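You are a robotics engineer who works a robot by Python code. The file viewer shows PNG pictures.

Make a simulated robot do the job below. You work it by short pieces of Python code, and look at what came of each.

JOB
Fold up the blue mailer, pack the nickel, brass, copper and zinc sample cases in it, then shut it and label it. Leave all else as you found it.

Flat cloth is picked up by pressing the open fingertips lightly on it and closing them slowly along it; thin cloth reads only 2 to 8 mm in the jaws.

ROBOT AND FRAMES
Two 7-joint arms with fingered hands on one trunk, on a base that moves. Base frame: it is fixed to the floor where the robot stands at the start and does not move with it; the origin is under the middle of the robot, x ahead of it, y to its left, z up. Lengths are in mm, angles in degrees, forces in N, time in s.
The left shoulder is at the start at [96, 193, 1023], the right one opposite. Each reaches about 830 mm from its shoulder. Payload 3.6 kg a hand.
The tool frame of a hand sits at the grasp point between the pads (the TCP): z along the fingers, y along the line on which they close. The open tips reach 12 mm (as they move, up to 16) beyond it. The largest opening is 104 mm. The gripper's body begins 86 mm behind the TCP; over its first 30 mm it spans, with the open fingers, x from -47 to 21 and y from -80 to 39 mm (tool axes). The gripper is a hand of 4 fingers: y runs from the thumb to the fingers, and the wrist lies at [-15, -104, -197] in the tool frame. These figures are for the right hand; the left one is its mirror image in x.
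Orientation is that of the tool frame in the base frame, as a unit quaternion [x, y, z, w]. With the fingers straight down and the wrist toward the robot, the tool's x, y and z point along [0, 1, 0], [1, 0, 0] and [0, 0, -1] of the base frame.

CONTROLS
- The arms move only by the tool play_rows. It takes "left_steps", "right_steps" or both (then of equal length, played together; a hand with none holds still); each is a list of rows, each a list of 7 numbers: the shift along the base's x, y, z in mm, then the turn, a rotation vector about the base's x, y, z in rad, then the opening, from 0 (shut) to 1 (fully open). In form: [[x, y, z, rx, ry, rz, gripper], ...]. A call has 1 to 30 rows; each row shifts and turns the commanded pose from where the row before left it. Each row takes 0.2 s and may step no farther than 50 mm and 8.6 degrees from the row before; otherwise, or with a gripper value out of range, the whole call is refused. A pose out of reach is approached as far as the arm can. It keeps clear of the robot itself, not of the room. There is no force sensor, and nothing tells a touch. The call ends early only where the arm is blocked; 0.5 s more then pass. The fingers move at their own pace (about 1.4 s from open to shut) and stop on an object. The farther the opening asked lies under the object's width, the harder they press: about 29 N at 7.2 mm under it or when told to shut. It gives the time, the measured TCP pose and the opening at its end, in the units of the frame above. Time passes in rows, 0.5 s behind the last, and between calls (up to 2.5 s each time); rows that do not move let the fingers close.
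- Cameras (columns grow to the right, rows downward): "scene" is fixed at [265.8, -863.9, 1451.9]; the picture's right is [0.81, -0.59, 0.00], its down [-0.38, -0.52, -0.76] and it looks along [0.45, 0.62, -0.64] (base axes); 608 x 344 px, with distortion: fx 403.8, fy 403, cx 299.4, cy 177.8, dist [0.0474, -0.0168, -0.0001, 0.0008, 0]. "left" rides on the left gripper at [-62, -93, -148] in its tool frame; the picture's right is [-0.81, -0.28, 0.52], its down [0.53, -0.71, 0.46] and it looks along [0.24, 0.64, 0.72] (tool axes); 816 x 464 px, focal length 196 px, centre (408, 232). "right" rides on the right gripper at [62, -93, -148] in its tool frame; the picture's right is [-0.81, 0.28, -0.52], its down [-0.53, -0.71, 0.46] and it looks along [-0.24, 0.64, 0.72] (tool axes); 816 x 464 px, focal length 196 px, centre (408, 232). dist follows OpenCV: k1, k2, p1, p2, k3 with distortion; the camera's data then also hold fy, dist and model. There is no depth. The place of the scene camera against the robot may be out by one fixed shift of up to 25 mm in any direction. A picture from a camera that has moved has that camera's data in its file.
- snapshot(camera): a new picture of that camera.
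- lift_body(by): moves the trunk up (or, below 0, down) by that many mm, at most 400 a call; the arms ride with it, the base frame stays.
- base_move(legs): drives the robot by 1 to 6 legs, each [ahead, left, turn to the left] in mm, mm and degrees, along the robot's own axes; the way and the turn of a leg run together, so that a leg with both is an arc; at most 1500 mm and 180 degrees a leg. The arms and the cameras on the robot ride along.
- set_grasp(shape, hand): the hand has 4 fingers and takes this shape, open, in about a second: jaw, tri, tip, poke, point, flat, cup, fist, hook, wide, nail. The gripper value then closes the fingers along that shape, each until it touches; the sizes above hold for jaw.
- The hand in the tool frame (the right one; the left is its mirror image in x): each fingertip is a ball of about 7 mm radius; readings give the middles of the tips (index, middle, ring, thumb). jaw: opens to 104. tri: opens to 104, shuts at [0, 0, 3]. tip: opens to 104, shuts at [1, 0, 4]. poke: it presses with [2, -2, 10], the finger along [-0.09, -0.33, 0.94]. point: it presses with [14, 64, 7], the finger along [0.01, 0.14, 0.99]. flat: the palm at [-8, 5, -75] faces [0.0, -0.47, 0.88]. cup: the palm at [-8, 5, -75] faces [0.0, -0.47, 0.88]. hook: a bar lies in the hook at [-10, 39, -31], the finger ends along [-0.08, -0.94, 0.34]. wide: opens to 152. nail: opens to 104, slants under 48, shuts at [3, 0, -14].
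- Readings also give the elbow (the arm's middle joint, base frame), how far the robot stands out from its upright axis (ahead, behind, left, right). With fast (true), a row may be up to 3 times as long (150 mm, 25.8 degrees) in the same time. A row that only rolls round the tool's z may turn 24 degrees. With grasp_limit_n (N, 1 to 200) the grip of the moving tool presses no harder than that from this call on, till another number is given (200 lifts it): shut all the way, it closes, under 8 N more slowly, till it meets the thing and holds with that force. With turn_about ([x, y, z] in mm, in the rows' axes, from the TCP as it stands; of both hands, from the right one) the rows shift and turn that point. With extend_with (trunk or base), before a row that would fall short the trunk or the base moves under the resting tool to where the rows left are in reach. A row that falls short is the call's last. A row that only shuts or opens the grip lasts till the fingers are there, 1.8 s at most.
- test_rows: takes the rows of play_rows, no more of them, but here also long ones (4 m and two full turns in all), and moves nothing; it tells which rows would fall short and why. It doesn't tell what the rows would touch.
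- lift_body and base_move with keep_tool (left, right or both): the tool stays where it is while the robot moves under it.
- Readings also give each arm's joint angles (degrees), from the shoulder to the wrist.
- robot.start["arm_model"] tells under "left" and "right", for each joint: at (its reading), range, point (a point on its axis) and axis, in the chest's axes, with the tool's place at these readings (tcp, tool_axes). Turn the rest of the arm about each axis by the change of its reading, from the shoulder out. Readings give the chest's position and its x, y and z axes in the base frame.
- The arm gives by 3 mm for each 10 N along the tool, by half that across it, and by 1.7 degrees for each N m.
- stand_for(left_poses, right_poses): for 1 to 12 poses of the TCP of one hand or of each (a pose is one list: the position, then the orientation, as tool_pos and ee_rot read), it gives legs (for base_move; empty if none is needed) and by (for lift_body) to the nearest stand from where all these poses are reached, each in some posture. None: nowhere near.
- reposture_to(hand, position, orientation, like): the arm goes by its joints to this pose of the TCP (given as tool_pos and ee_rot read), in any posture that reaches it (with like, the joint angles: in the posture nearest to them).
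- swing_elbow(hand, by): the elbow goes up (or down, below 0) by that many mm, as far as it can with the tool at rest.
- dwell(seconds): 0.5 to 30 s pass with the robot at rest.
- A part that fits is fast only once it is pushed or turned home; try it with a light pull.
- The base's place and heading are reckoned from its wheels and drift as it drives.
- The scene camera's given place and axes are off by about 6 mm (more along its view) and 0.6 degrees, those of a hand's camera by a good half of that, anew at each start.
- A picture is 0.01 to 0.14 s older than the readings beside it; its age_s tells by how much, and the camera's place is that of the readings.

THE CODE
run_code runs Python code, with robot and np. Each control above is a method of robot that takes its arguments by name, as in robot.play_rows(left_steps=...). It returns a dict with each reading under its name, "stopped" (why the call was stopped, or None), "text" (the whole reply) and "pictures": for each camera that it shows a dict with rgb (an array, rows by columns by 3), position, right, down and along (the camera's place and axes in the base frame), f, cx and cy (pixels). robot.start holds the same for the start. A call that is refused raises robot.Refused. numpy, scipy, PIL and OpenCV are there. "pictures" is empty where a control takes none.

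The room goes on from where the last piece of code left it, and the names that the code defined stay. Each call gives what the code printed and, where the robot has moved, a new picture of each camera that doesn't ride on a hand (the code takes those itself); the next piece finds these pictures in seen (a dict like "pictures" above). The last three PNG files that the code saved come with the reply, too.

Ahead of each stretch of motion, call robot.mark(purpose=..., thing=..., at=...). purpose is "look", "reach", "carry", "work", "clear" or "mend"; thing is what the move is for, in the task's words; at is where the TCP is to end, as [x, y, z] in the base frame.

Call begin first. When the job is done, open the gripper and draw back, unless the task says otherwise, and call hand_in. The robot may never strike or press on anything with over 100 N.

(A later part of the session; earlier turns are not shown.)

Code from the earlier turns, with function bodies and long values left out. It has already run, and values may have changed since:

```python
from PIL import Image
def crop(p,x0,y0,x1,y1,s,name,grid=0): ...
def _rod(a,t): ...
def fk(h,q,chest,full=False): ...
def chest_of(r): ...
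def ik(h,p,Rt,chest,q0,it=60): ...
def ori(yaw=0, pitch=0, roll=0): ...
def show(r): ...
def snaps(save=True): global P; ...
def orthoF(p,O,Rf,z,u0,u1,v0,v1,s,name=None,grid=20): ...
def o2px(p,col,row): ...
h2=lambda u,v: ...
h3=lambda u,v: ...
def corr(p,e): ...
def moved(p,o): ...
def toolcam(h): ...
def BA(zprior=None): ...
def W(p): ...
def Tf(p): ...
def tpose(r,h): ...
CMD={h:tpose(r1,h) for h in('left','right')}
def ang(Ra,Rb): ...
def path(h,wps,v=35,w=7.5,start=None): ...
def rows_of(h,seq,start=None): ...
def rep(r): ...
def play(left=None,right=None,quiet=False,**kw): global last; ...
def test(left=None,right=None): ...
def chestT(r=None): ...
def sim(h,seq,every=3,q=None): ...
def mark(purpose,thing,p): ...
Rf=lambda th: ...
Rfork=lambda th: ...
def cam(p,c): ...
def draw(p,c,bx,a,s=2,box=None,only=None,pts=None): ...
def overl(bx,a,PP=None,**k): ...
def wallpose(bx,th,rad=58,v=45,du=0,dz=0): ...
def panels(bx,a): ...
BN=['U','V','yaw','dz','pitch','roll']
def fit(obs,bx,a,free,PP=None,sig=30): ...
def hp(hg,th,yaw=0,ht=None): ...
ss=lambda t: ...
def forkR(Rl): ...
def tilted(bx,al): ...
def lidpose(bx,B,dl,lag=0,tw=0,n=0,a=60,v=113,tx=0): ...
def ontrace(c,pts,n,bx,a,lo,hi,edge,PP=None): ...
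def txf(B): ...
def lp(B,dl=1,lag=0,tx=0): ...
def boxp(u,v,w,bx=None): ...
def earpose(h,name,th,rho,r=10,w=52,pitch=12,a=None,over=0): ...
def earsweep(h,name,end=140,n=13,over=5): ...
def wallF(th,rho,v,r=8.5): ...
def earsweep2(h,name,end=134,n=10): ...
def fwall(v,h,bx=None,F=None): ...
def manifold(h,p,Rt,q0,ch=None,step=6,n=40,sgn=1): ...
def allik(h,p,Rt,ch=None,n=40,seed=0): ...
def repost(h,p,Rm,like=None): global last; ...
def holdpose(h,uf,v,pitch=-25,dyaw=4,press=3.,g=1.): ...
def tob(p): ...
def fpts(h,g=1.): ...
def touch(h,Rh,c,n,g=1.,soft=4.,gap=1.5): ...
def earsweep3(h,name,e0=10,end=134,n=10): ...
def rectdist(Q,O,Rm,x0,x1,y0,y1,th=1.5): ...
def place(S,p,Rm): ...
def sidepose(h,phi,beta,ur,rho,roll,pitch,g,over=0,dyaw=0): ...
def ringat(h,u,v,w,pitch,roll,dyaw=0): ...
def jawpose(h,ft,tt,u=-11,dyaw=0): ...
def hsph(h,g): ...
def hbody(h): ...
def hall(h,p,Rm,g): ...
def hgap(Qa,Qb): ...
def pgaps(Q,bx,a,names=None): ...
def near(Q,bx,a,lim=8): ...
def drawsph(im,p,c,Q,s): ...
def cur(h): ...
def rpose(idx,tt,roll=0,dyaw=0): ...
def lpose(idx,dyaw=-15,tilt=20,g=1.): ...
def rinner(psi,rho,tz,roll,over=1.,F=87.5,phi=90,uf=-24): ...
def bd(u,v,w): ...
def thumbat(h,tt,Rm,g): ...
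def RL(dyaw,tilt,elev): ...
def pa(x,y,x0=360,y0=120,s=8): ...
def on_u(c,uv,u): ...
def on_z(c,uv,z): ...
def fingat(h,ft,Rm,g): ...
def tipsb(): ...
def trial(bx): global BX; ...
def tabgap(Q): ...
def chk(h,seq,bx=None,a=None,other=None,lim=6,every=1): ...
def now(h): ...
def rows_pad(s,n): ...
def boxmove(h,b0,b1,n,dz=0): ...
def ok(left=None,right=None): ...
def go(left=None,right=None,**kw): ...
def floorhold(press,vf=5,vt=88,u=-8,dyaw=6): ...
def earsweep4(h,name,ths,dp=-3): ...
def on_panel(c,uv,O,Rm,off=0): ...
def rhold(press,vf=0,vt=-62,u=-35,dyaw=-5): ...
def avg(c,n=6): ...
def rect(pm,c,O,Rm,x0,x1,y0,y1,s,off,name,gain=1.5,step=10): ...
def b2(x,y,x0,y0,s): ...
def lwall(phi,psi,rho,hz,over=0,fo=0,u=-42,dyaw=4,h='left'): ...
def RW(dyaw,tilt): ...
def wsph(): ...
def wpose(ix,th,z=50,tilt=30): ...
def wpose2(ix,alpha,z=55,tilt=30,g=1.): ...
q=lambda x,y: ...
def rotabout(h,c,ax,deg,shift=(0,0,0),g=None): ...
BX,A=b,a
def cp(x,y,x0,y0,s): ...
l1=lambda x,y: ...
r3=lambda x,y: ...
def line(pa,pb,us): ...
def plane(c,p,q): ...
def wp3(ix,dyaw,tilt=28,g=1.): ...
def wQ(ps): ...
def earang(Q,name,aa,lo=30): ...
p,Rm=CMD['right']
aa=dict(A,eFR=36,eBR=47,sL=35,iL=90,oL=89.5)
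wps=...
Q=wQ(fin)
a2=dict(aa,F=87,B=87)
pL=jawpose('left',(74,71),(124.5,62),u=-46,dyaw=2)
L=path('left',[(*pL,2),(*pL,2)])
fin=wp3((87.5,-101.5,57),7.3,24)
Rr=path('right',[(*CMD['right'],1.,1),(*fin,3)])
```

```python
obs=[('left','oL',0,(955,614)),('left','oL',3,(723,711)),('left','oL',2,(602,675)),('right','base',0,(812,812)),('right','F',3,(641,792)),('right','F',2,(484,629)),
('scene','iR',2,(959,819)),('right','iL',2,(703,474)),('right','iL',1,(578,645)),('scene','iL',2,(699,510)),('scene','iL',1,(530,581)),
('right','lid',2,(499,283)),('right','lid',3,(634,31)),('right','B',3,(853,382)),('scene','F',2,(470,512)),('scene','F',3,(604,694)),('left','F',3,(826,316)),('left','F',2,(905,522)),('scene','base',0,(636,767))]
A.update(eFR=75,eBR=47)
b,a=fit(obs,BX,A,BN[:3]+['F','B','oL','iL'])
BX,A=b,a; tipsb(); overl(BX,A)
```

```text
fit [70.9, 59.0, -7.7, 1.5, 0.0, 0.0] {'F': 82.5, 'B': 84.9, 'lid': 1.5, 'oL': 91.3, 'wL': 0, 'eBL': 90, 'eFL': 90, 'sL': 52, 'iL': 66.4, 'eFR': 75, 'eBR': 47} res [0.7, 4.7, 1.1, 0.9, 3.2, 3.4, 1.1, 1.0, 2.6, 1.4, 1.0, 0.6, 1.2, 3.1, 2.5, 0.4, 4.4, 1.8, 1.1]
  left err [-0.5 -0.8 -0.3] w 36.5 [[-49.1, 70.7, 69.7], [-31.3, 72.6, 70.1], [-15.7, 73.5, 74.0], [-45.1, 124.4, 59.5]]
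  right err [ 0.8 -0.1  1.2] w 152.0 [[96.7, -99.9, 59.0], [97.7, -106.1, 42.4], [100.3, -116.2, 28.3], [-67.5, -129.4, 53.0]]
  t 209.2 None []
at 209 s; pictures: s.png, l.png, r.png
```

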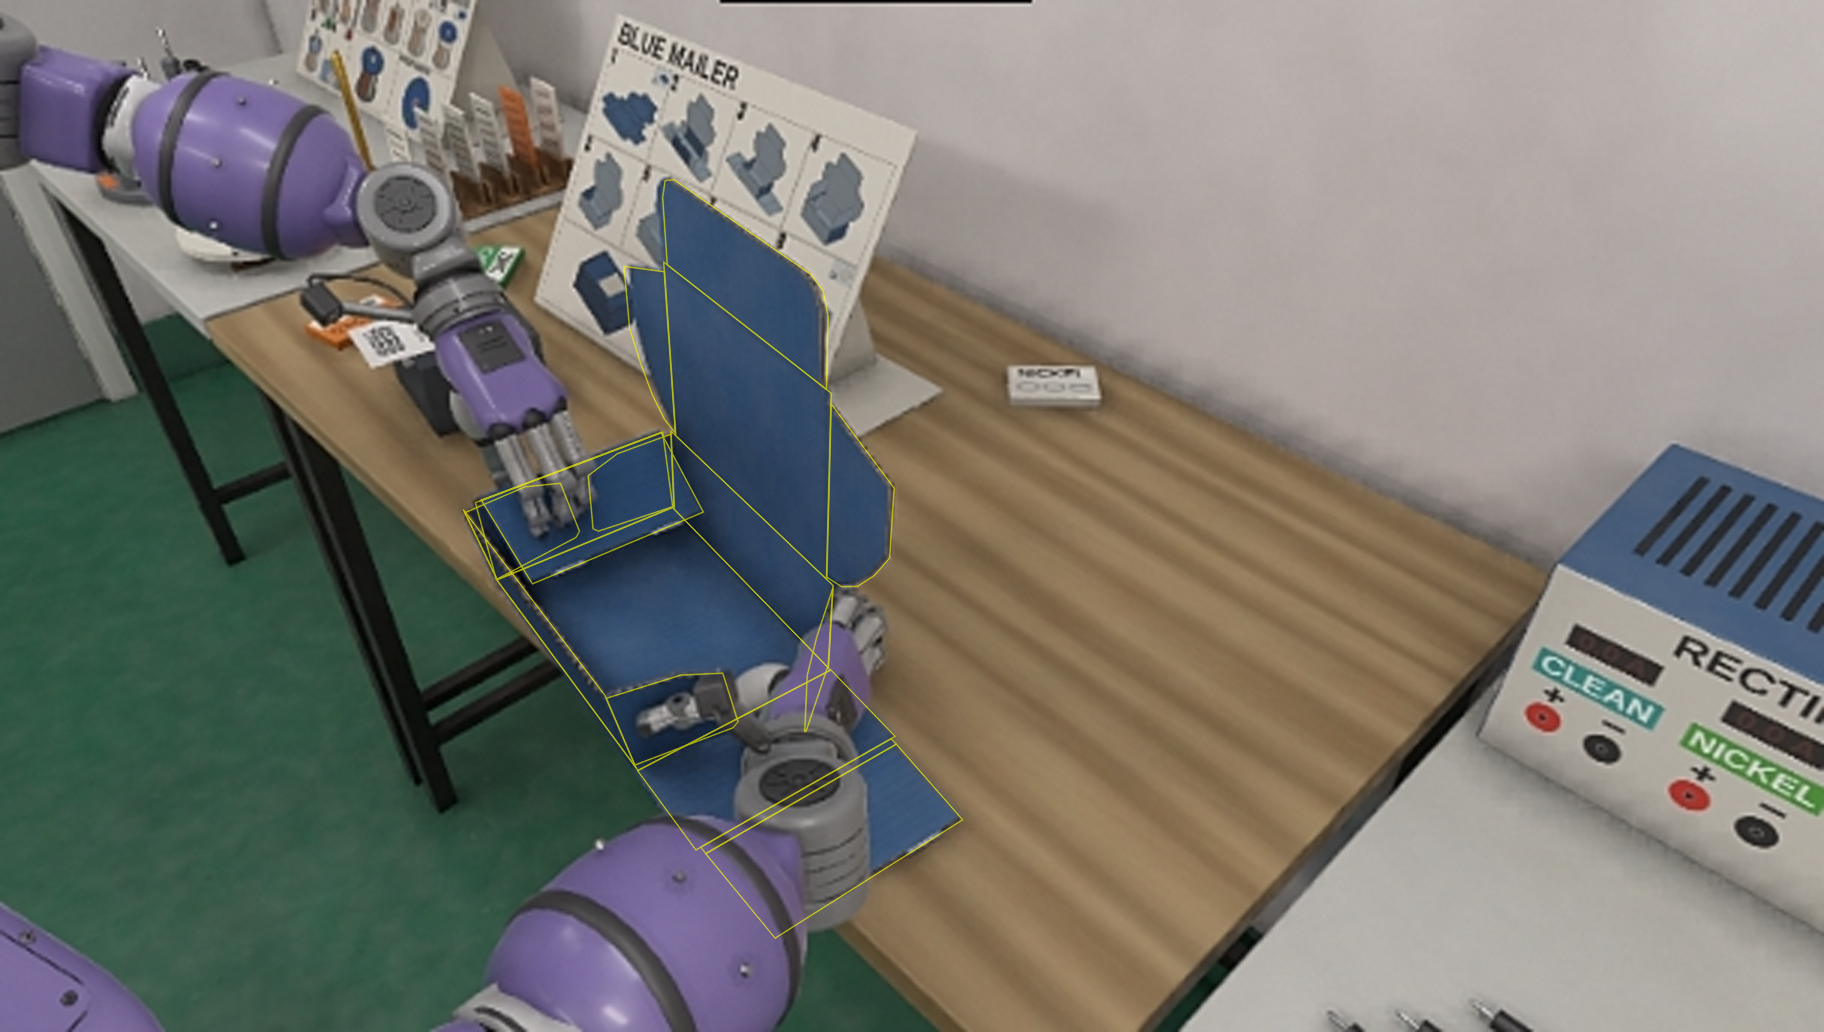

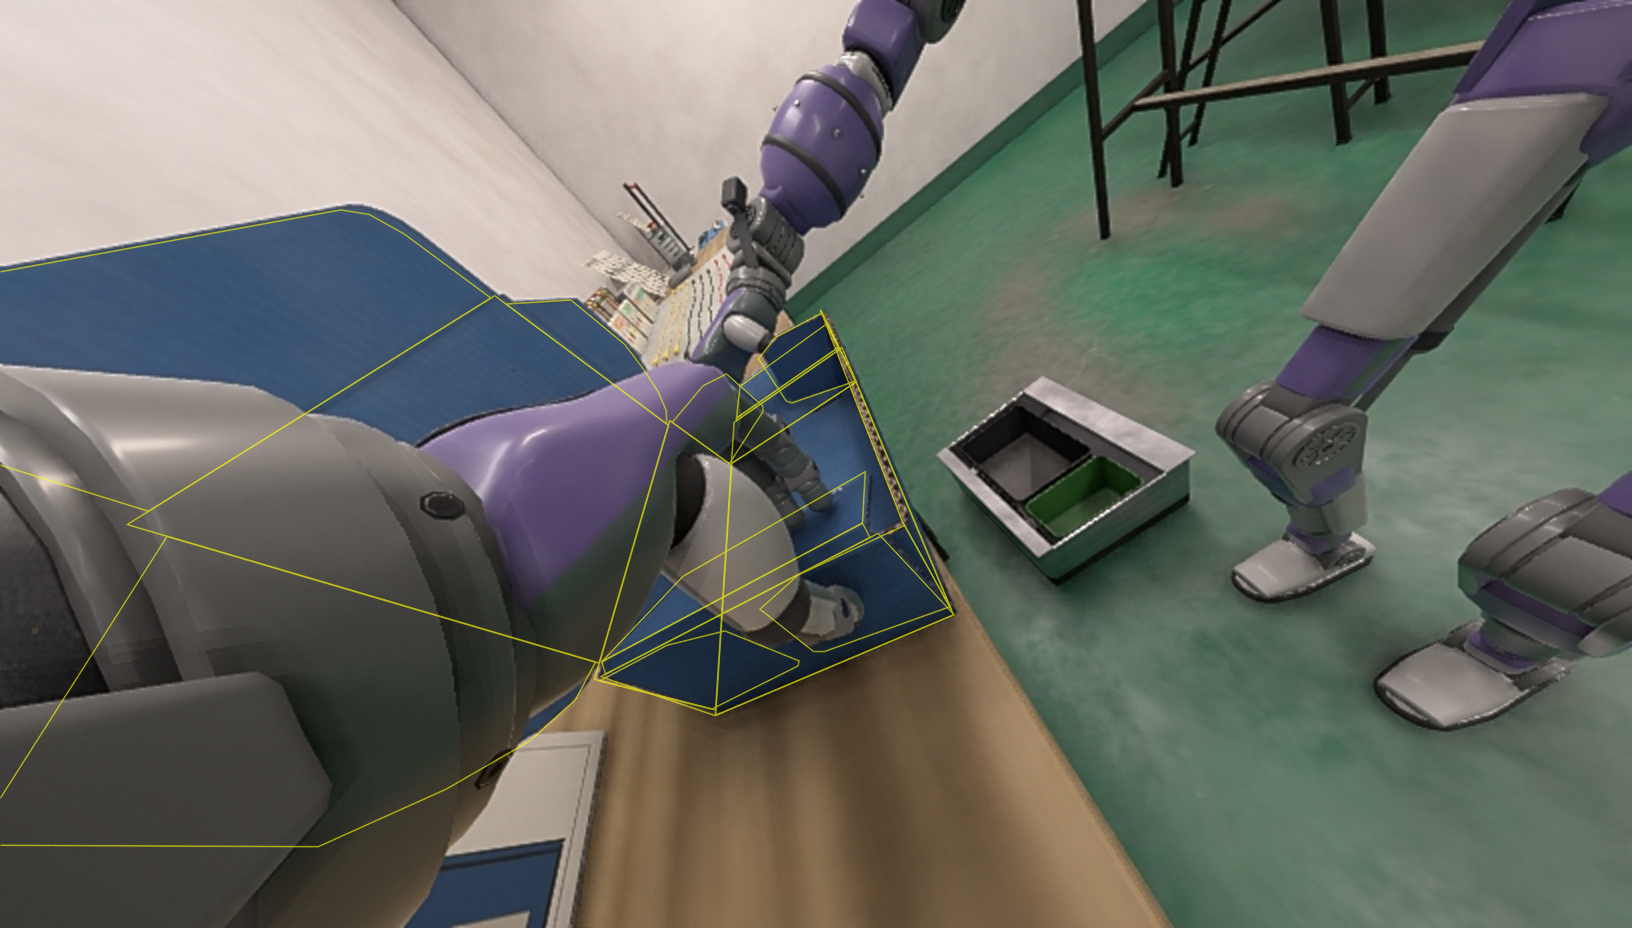

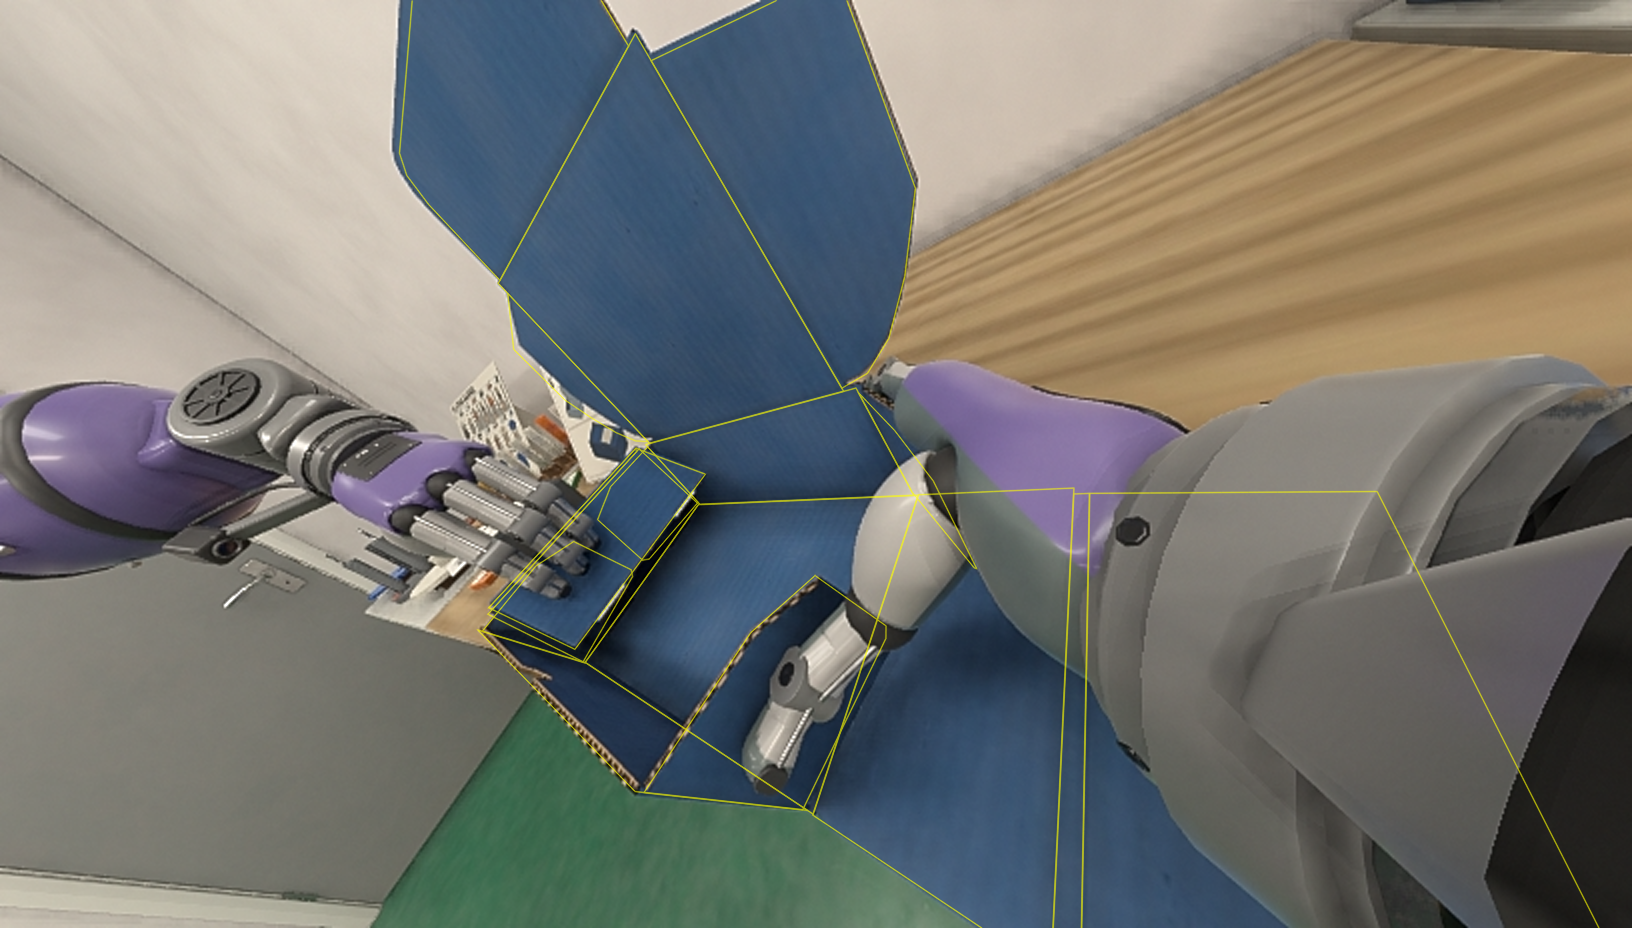

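```python
p,Rm=CMD['right']
Rr=path('right',[(p+bd(-1,-2,0),Rm,.9,3)]); Rr=[(a_,b_,.9) for a_,b_,c_ in Rr]
mark('mend','blue mailer front and back walls',Rr[-1][0])
go(right=Rr); snaps(False); overl(BX,A)
```

```text
left err [-1.2  2.6 -1.6] w 33.2 [[-49.1, 78.3, 68.7], [-32.7, 78.3, 68.1], [-15.4, 82.4, 72.3], [-46.7, 122.2, 61.3]]
  right err [-0.9 -0.2  1. ] w 144.3 [[93.4, -102.6, 58.4], [86.8, -103.3, 39.0], [86.5, -112.2, 26.3], [-66.0, -126.8, 50.8]]
  t 210.3 None []
at 210 s; pictures: scene, s.png, l.png, r.png
```

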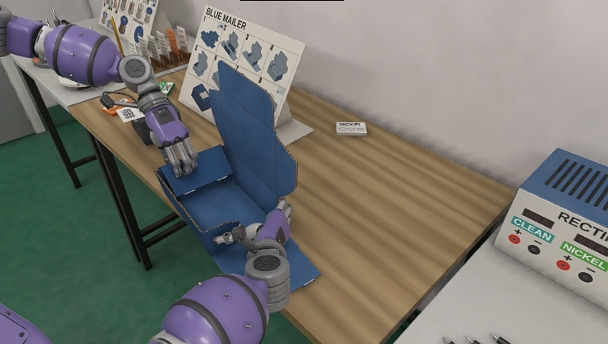

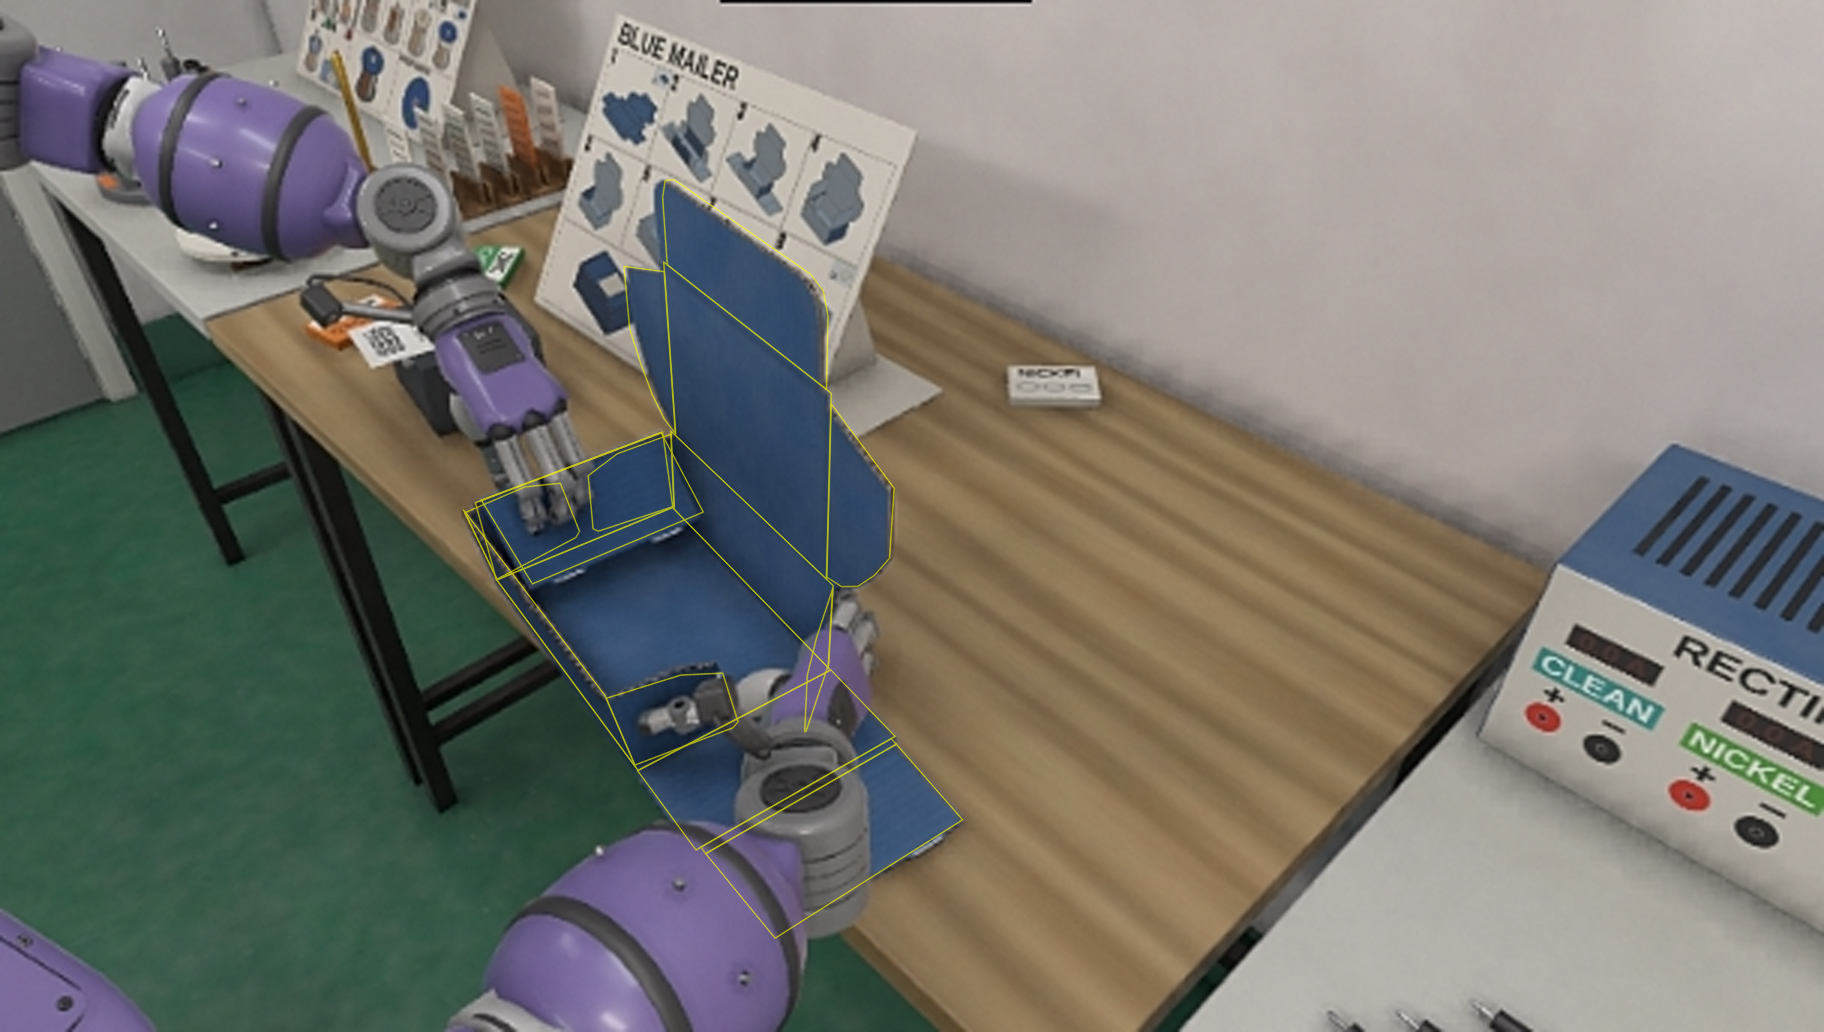

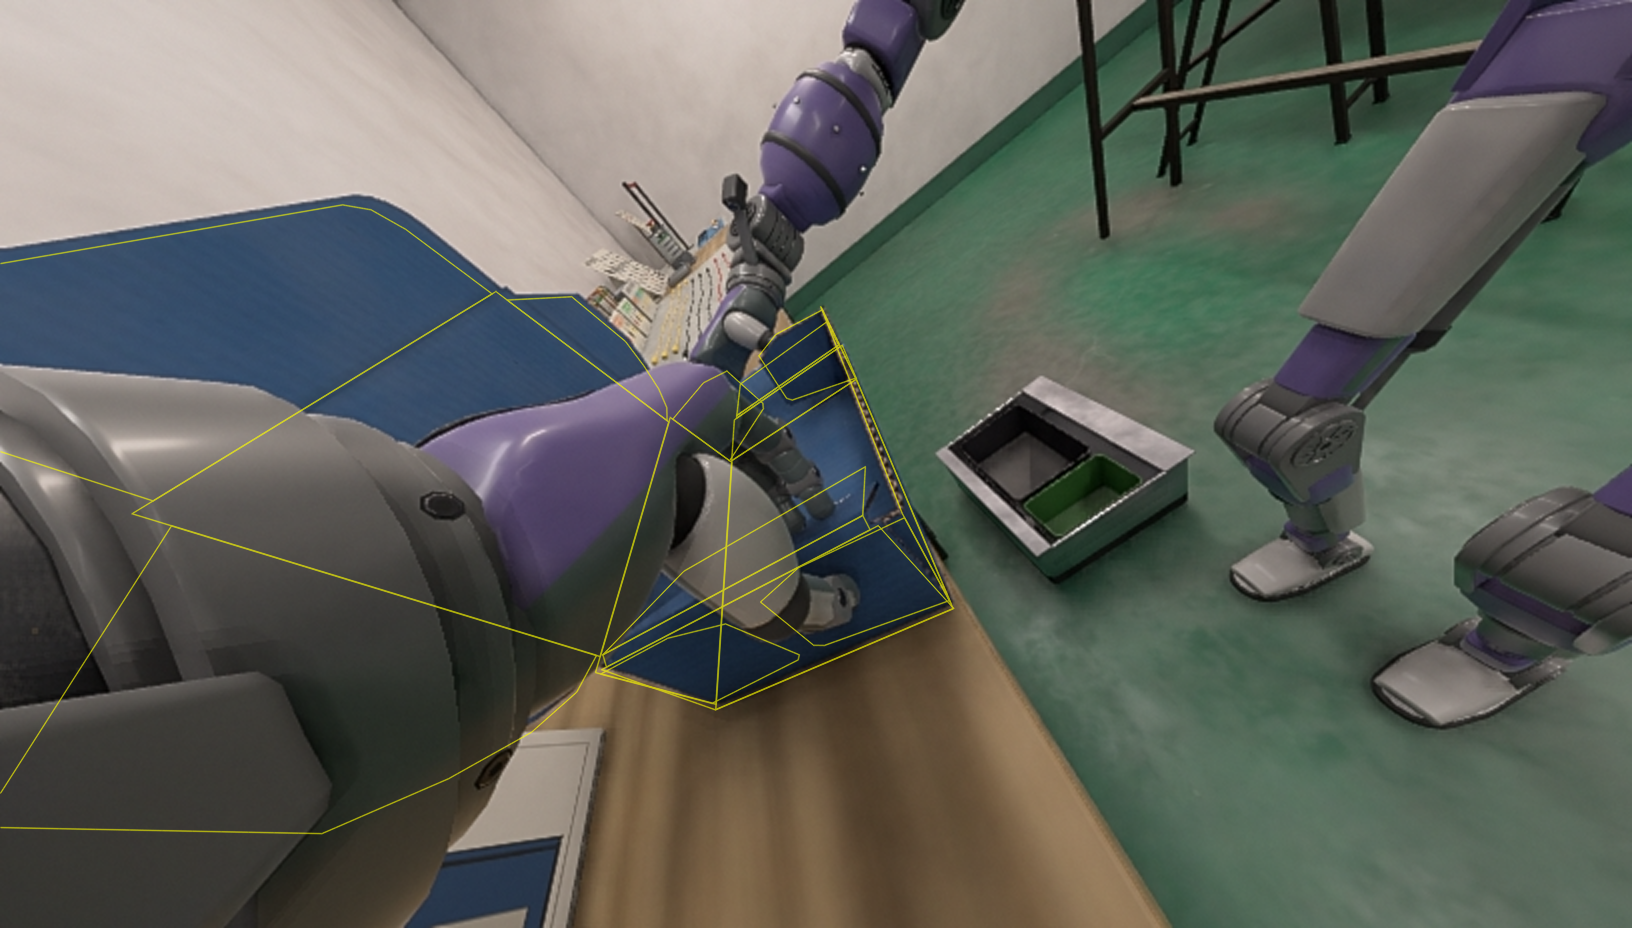

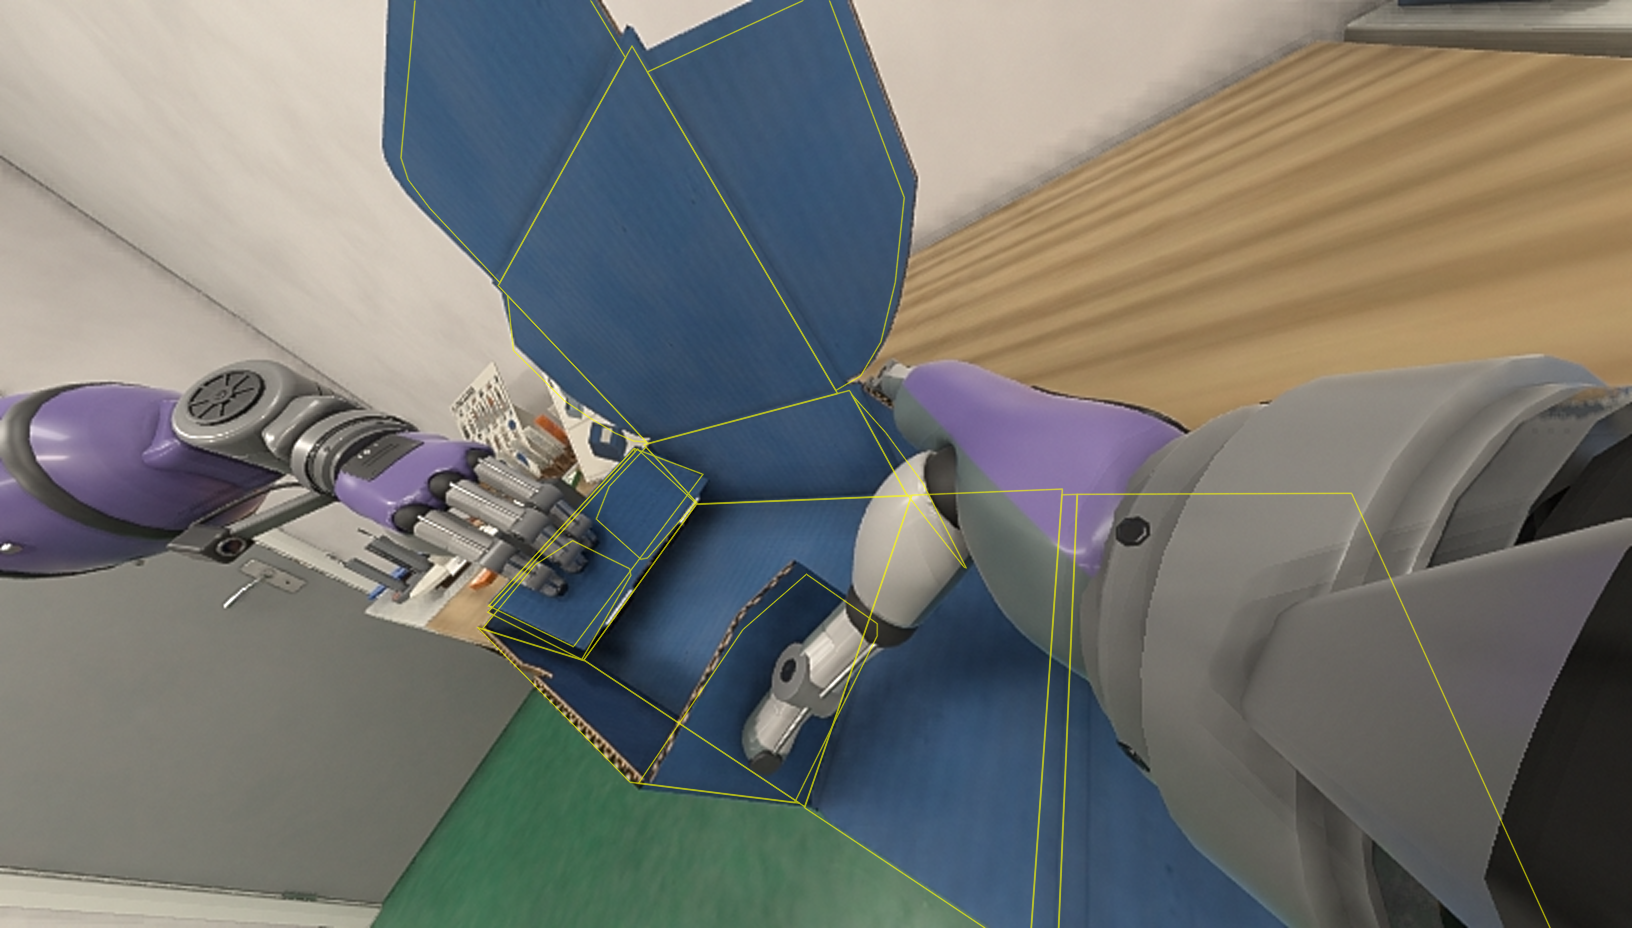

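```python
obs=[('left','oL',0,(953,604)),('left','oL',3,(720,705)),('right','base',0,(811,806)),('right','F',3,(646,785)),('right','F',2,(487,631)),
('scene','iR',2,(958,823)),('right','iL',2,(707,480)),('scene','iL',2,(700,518)),
('right','lid',2,(494,283)),('right','lid',3,(629,27)),('right','B',3,(852,382)),('left','F',3,(821,310)),('left','F',2,(901,510))]
b,a=fit(obs,BX,A,BN[:3]+['F','B','iL'])
BX,A=b,a; tipsb()
p1=lwall(90,228,36,57,over=1,u=-45,dyaw=3); p2=lwall(90,242,33,56,over=1,u=-45,dyaw=3)
L=path('left',[(*p1,2),(*p2,2)])
mark('work','blue mailer left inner wall',p2[0])
go(left=L); snaps()
```

```text
fit [71.1, 56.3, -7.6, 1.5, 0.0, 0.0] {'F': 82.2, 'B': 85.7, 'lid': 1.5, 'oL': 91.3, 'wL': 0, 'eBL': 90, 'eFL': 90, 'sL': 52, 'iL': 73.8, 'eFR': 75, 'eBR': 47} res [1.3, 2.5, 0.5, 5.2, 4.8, 2.9, 0.2, 0.8, 1.4, 6.6, 3.5, 2.4, 1.6]
  left err [-1.2  2.6 -1.6] w 33.2 [[-49.4, 81.1, 68.7], [-32.9, 81.0, 68.1], [-15.6, 85.0, 72.3], [-46.8, 125.0, 61.3]]
  right err [-0.9 -0.2  1. ] w 144.3 [[92.5, -100.3, 58.4], [86.0, -100.9, 39.0], [85.6, -109.8, 26.3], [-66.9, -124.0, 50.8]]
  t 210.3 None []
90 228 thumb [-45. 125.  60.] fing [-45.  81.  63.] g 0.28 pitch 5 {'eFL': 1.9, 'oL': -1.0, 'iL': -0.0}
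90 242 thumb [-45. 125.  59.] fing [-45.  88.  58.] g 0.21 pitch 0 {'eFL': 1.9, 'oL': -1.0, 'iL': -0.0}
  left err [-0.1  2.1 -1.6] w 15.6 [[-51.1, 98.4, 56.9], [-33.6, 96.1, 58.0], [-16.5, 96.1, 61.1], [-46.6, 117.3, 60.2]]
  right err [-1.5  0.7 -0.2] w 141.3 [[87.8, -97.2, 55.5], [82.3, -99.0, 37.6], [83.2, -107.3, 23.4], [-64.6, -120.4, 49.3]]
  t 211.7 None []
at 212 s; pictures: scene, s.png, l.png, r.png
```

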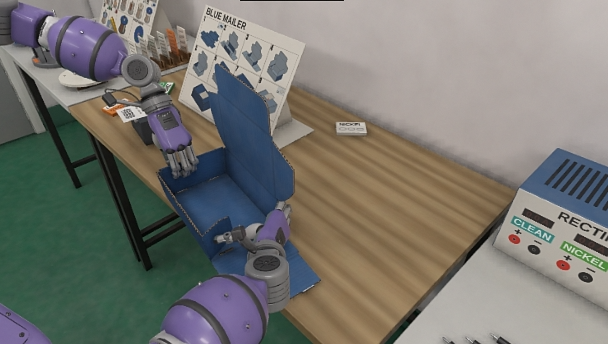

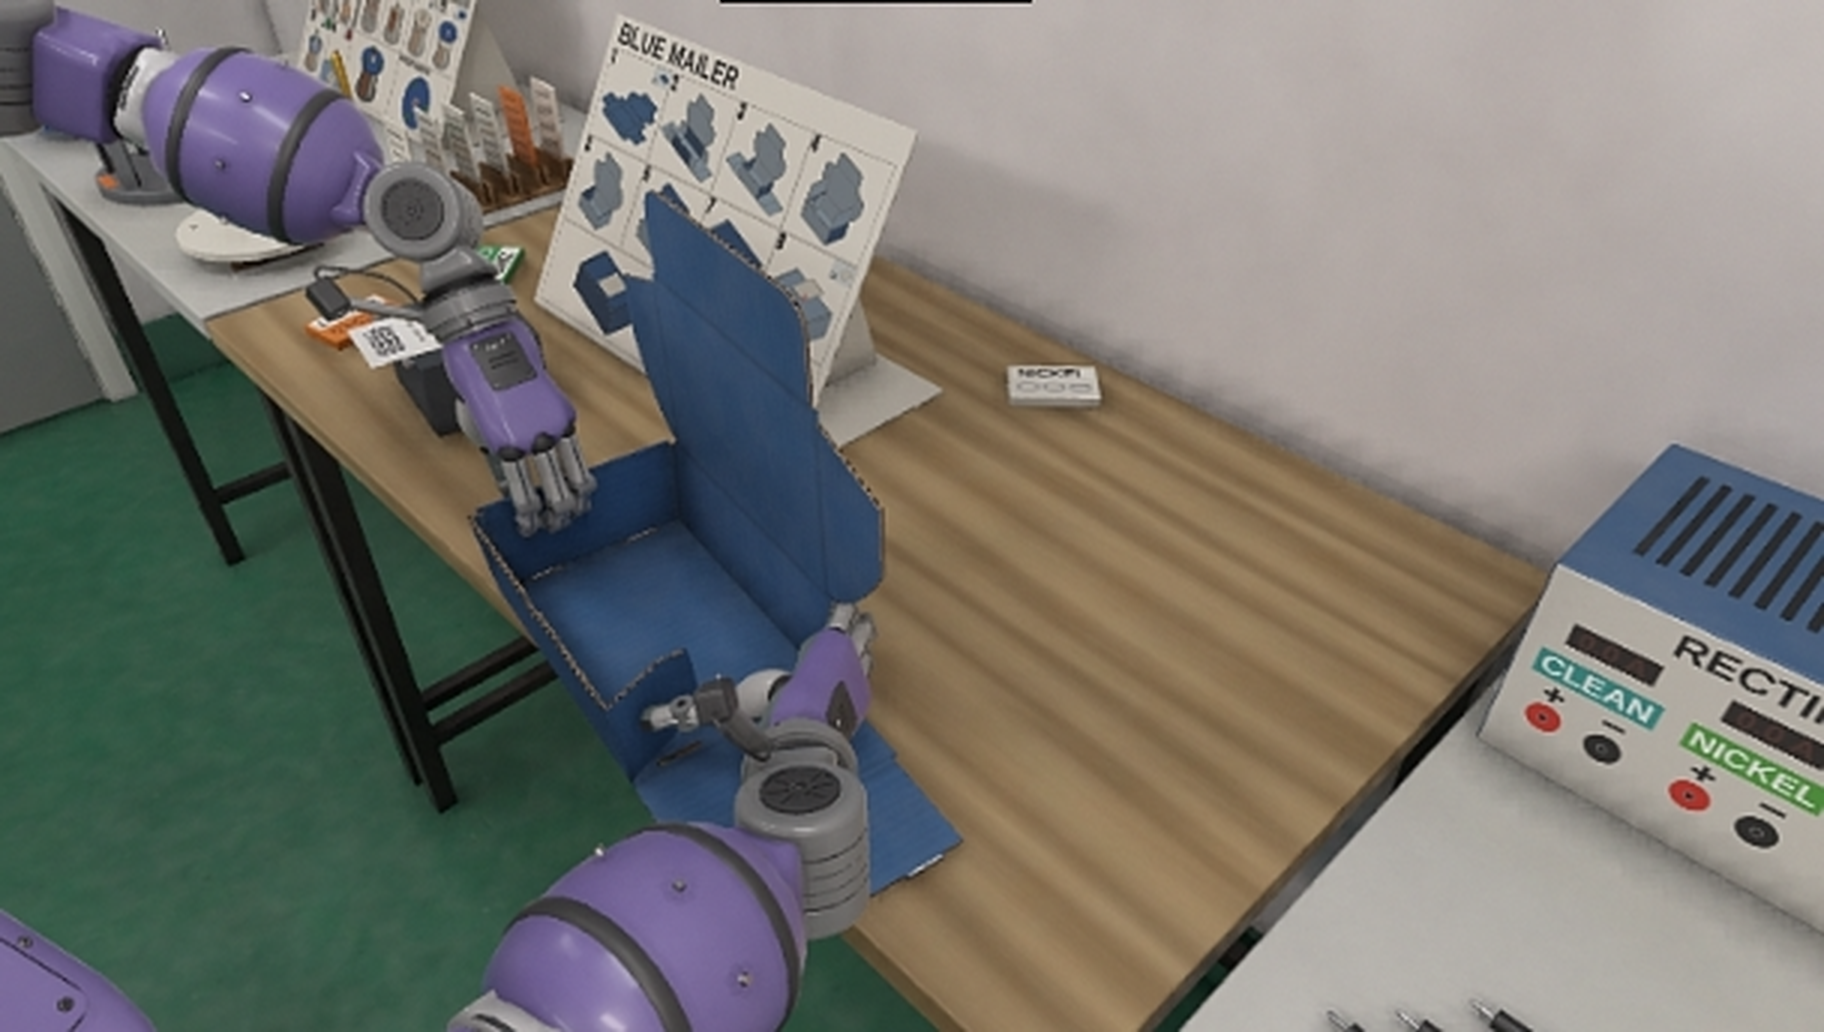

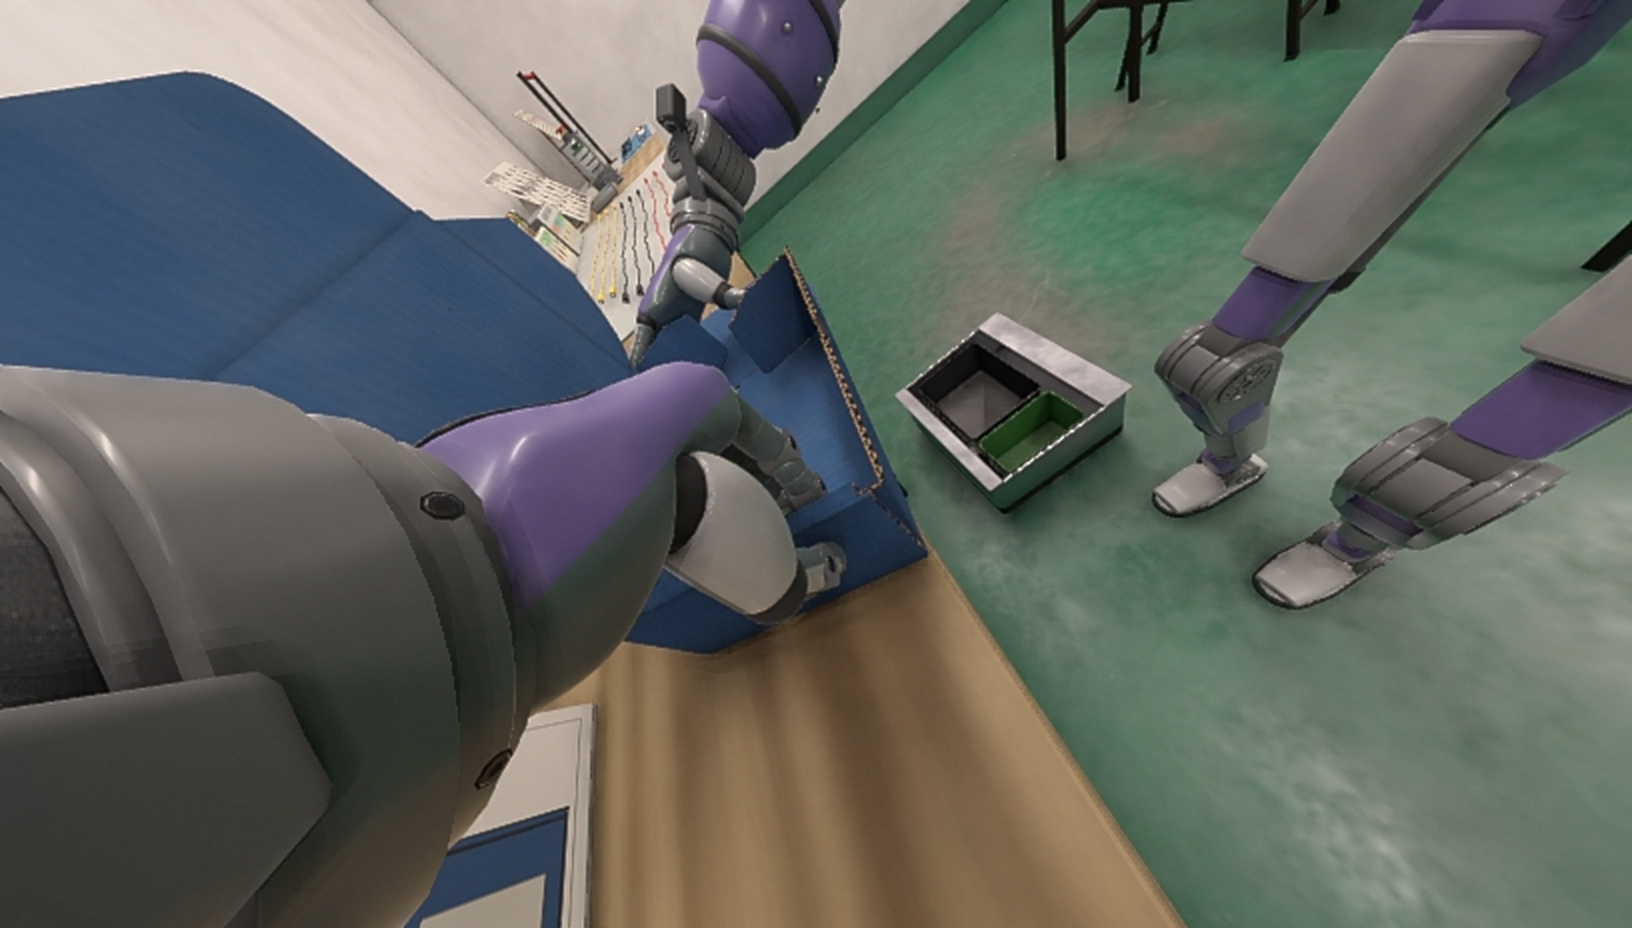

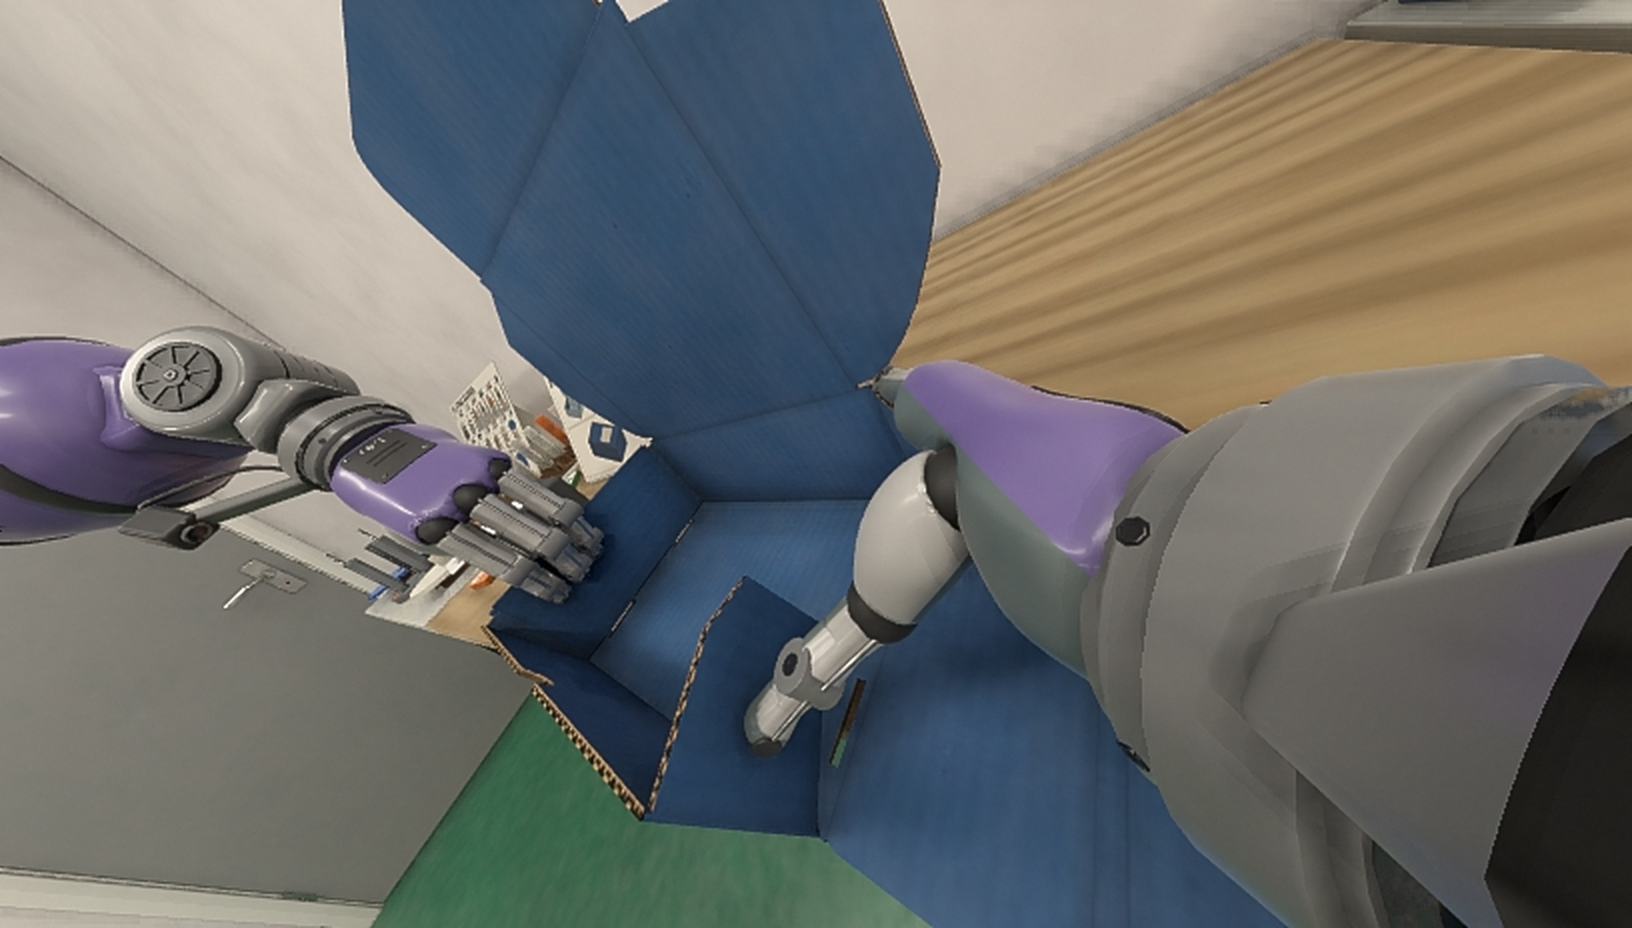

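```python
A.update(sL=80,iL=100,oL=90,eFR=112,F=86,B=88)
obs=[('left','oL',0,(926,553)),('left','oL',3,(712,653)),('right','base',0,(824,838)),('right','F',3,(646,818)),('right','F',2,(487,628)),
('scene','iR',2,(962,842)),('right','lid',2,(481,280)),('right','B',3,(862,385)),('left','F',3,(786,249)),('left','F',2,(880,483)),('right','eFR',3,(744,577)),('scene','base',0,(631,783)),('scene','F',3,(607,707))]
b,a=fit(obs,BX,A,BN[:3]+['F','B','eFR'])
BX,A=b,a; tipsb()
pl_=avg('left'); pr_=avg('right')
crop(pl_,385,215,475,290,12,'c1.png'); crop(pr_,235,210,375,345,8,'c2.png')
Image.fromarray(draw(pr_,'right',BX,A,8,box=(235,210,375,345))).save('c3.png')
```

```text
fit [66.1, 47.1, -8.8, 1.5, 0.0, 0.0] {'F': 83.9, 'B': 88.1, 'lid': 1.5, 'oL': 90, 'wL': 0, 'eBL': 90, 'eFL': 90, 'sL': 80, 'iL': 100, 'eFR': 111.5, 'eBR': 47} res [0.4, 2.8, 0.4, 3.1, 3.1, 1.4, 1.6, 4.4, 2.4, 1.4, 0.6, 2.4, 0.3]
  left err [-0.2  2.1 -1.6] w 15.6 [[-49.7, 107.1, 56.9], [-32.1, 105.2, 58.0], [-15.1, 105.6, 61.1], [-45.6, 126.1, 60.2]]
  right err [-1.6  0.7 -0.2] w 141.3 [[93.5, -85.4, 55.5], [87.9, -87.3, 37.6], [89.0, -95.6, 23.4], [-58.4, -111.9, 49.3]]
  t 211.7 None []
at 212 s; pictures: c1.png, c2.png, c3.png
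```

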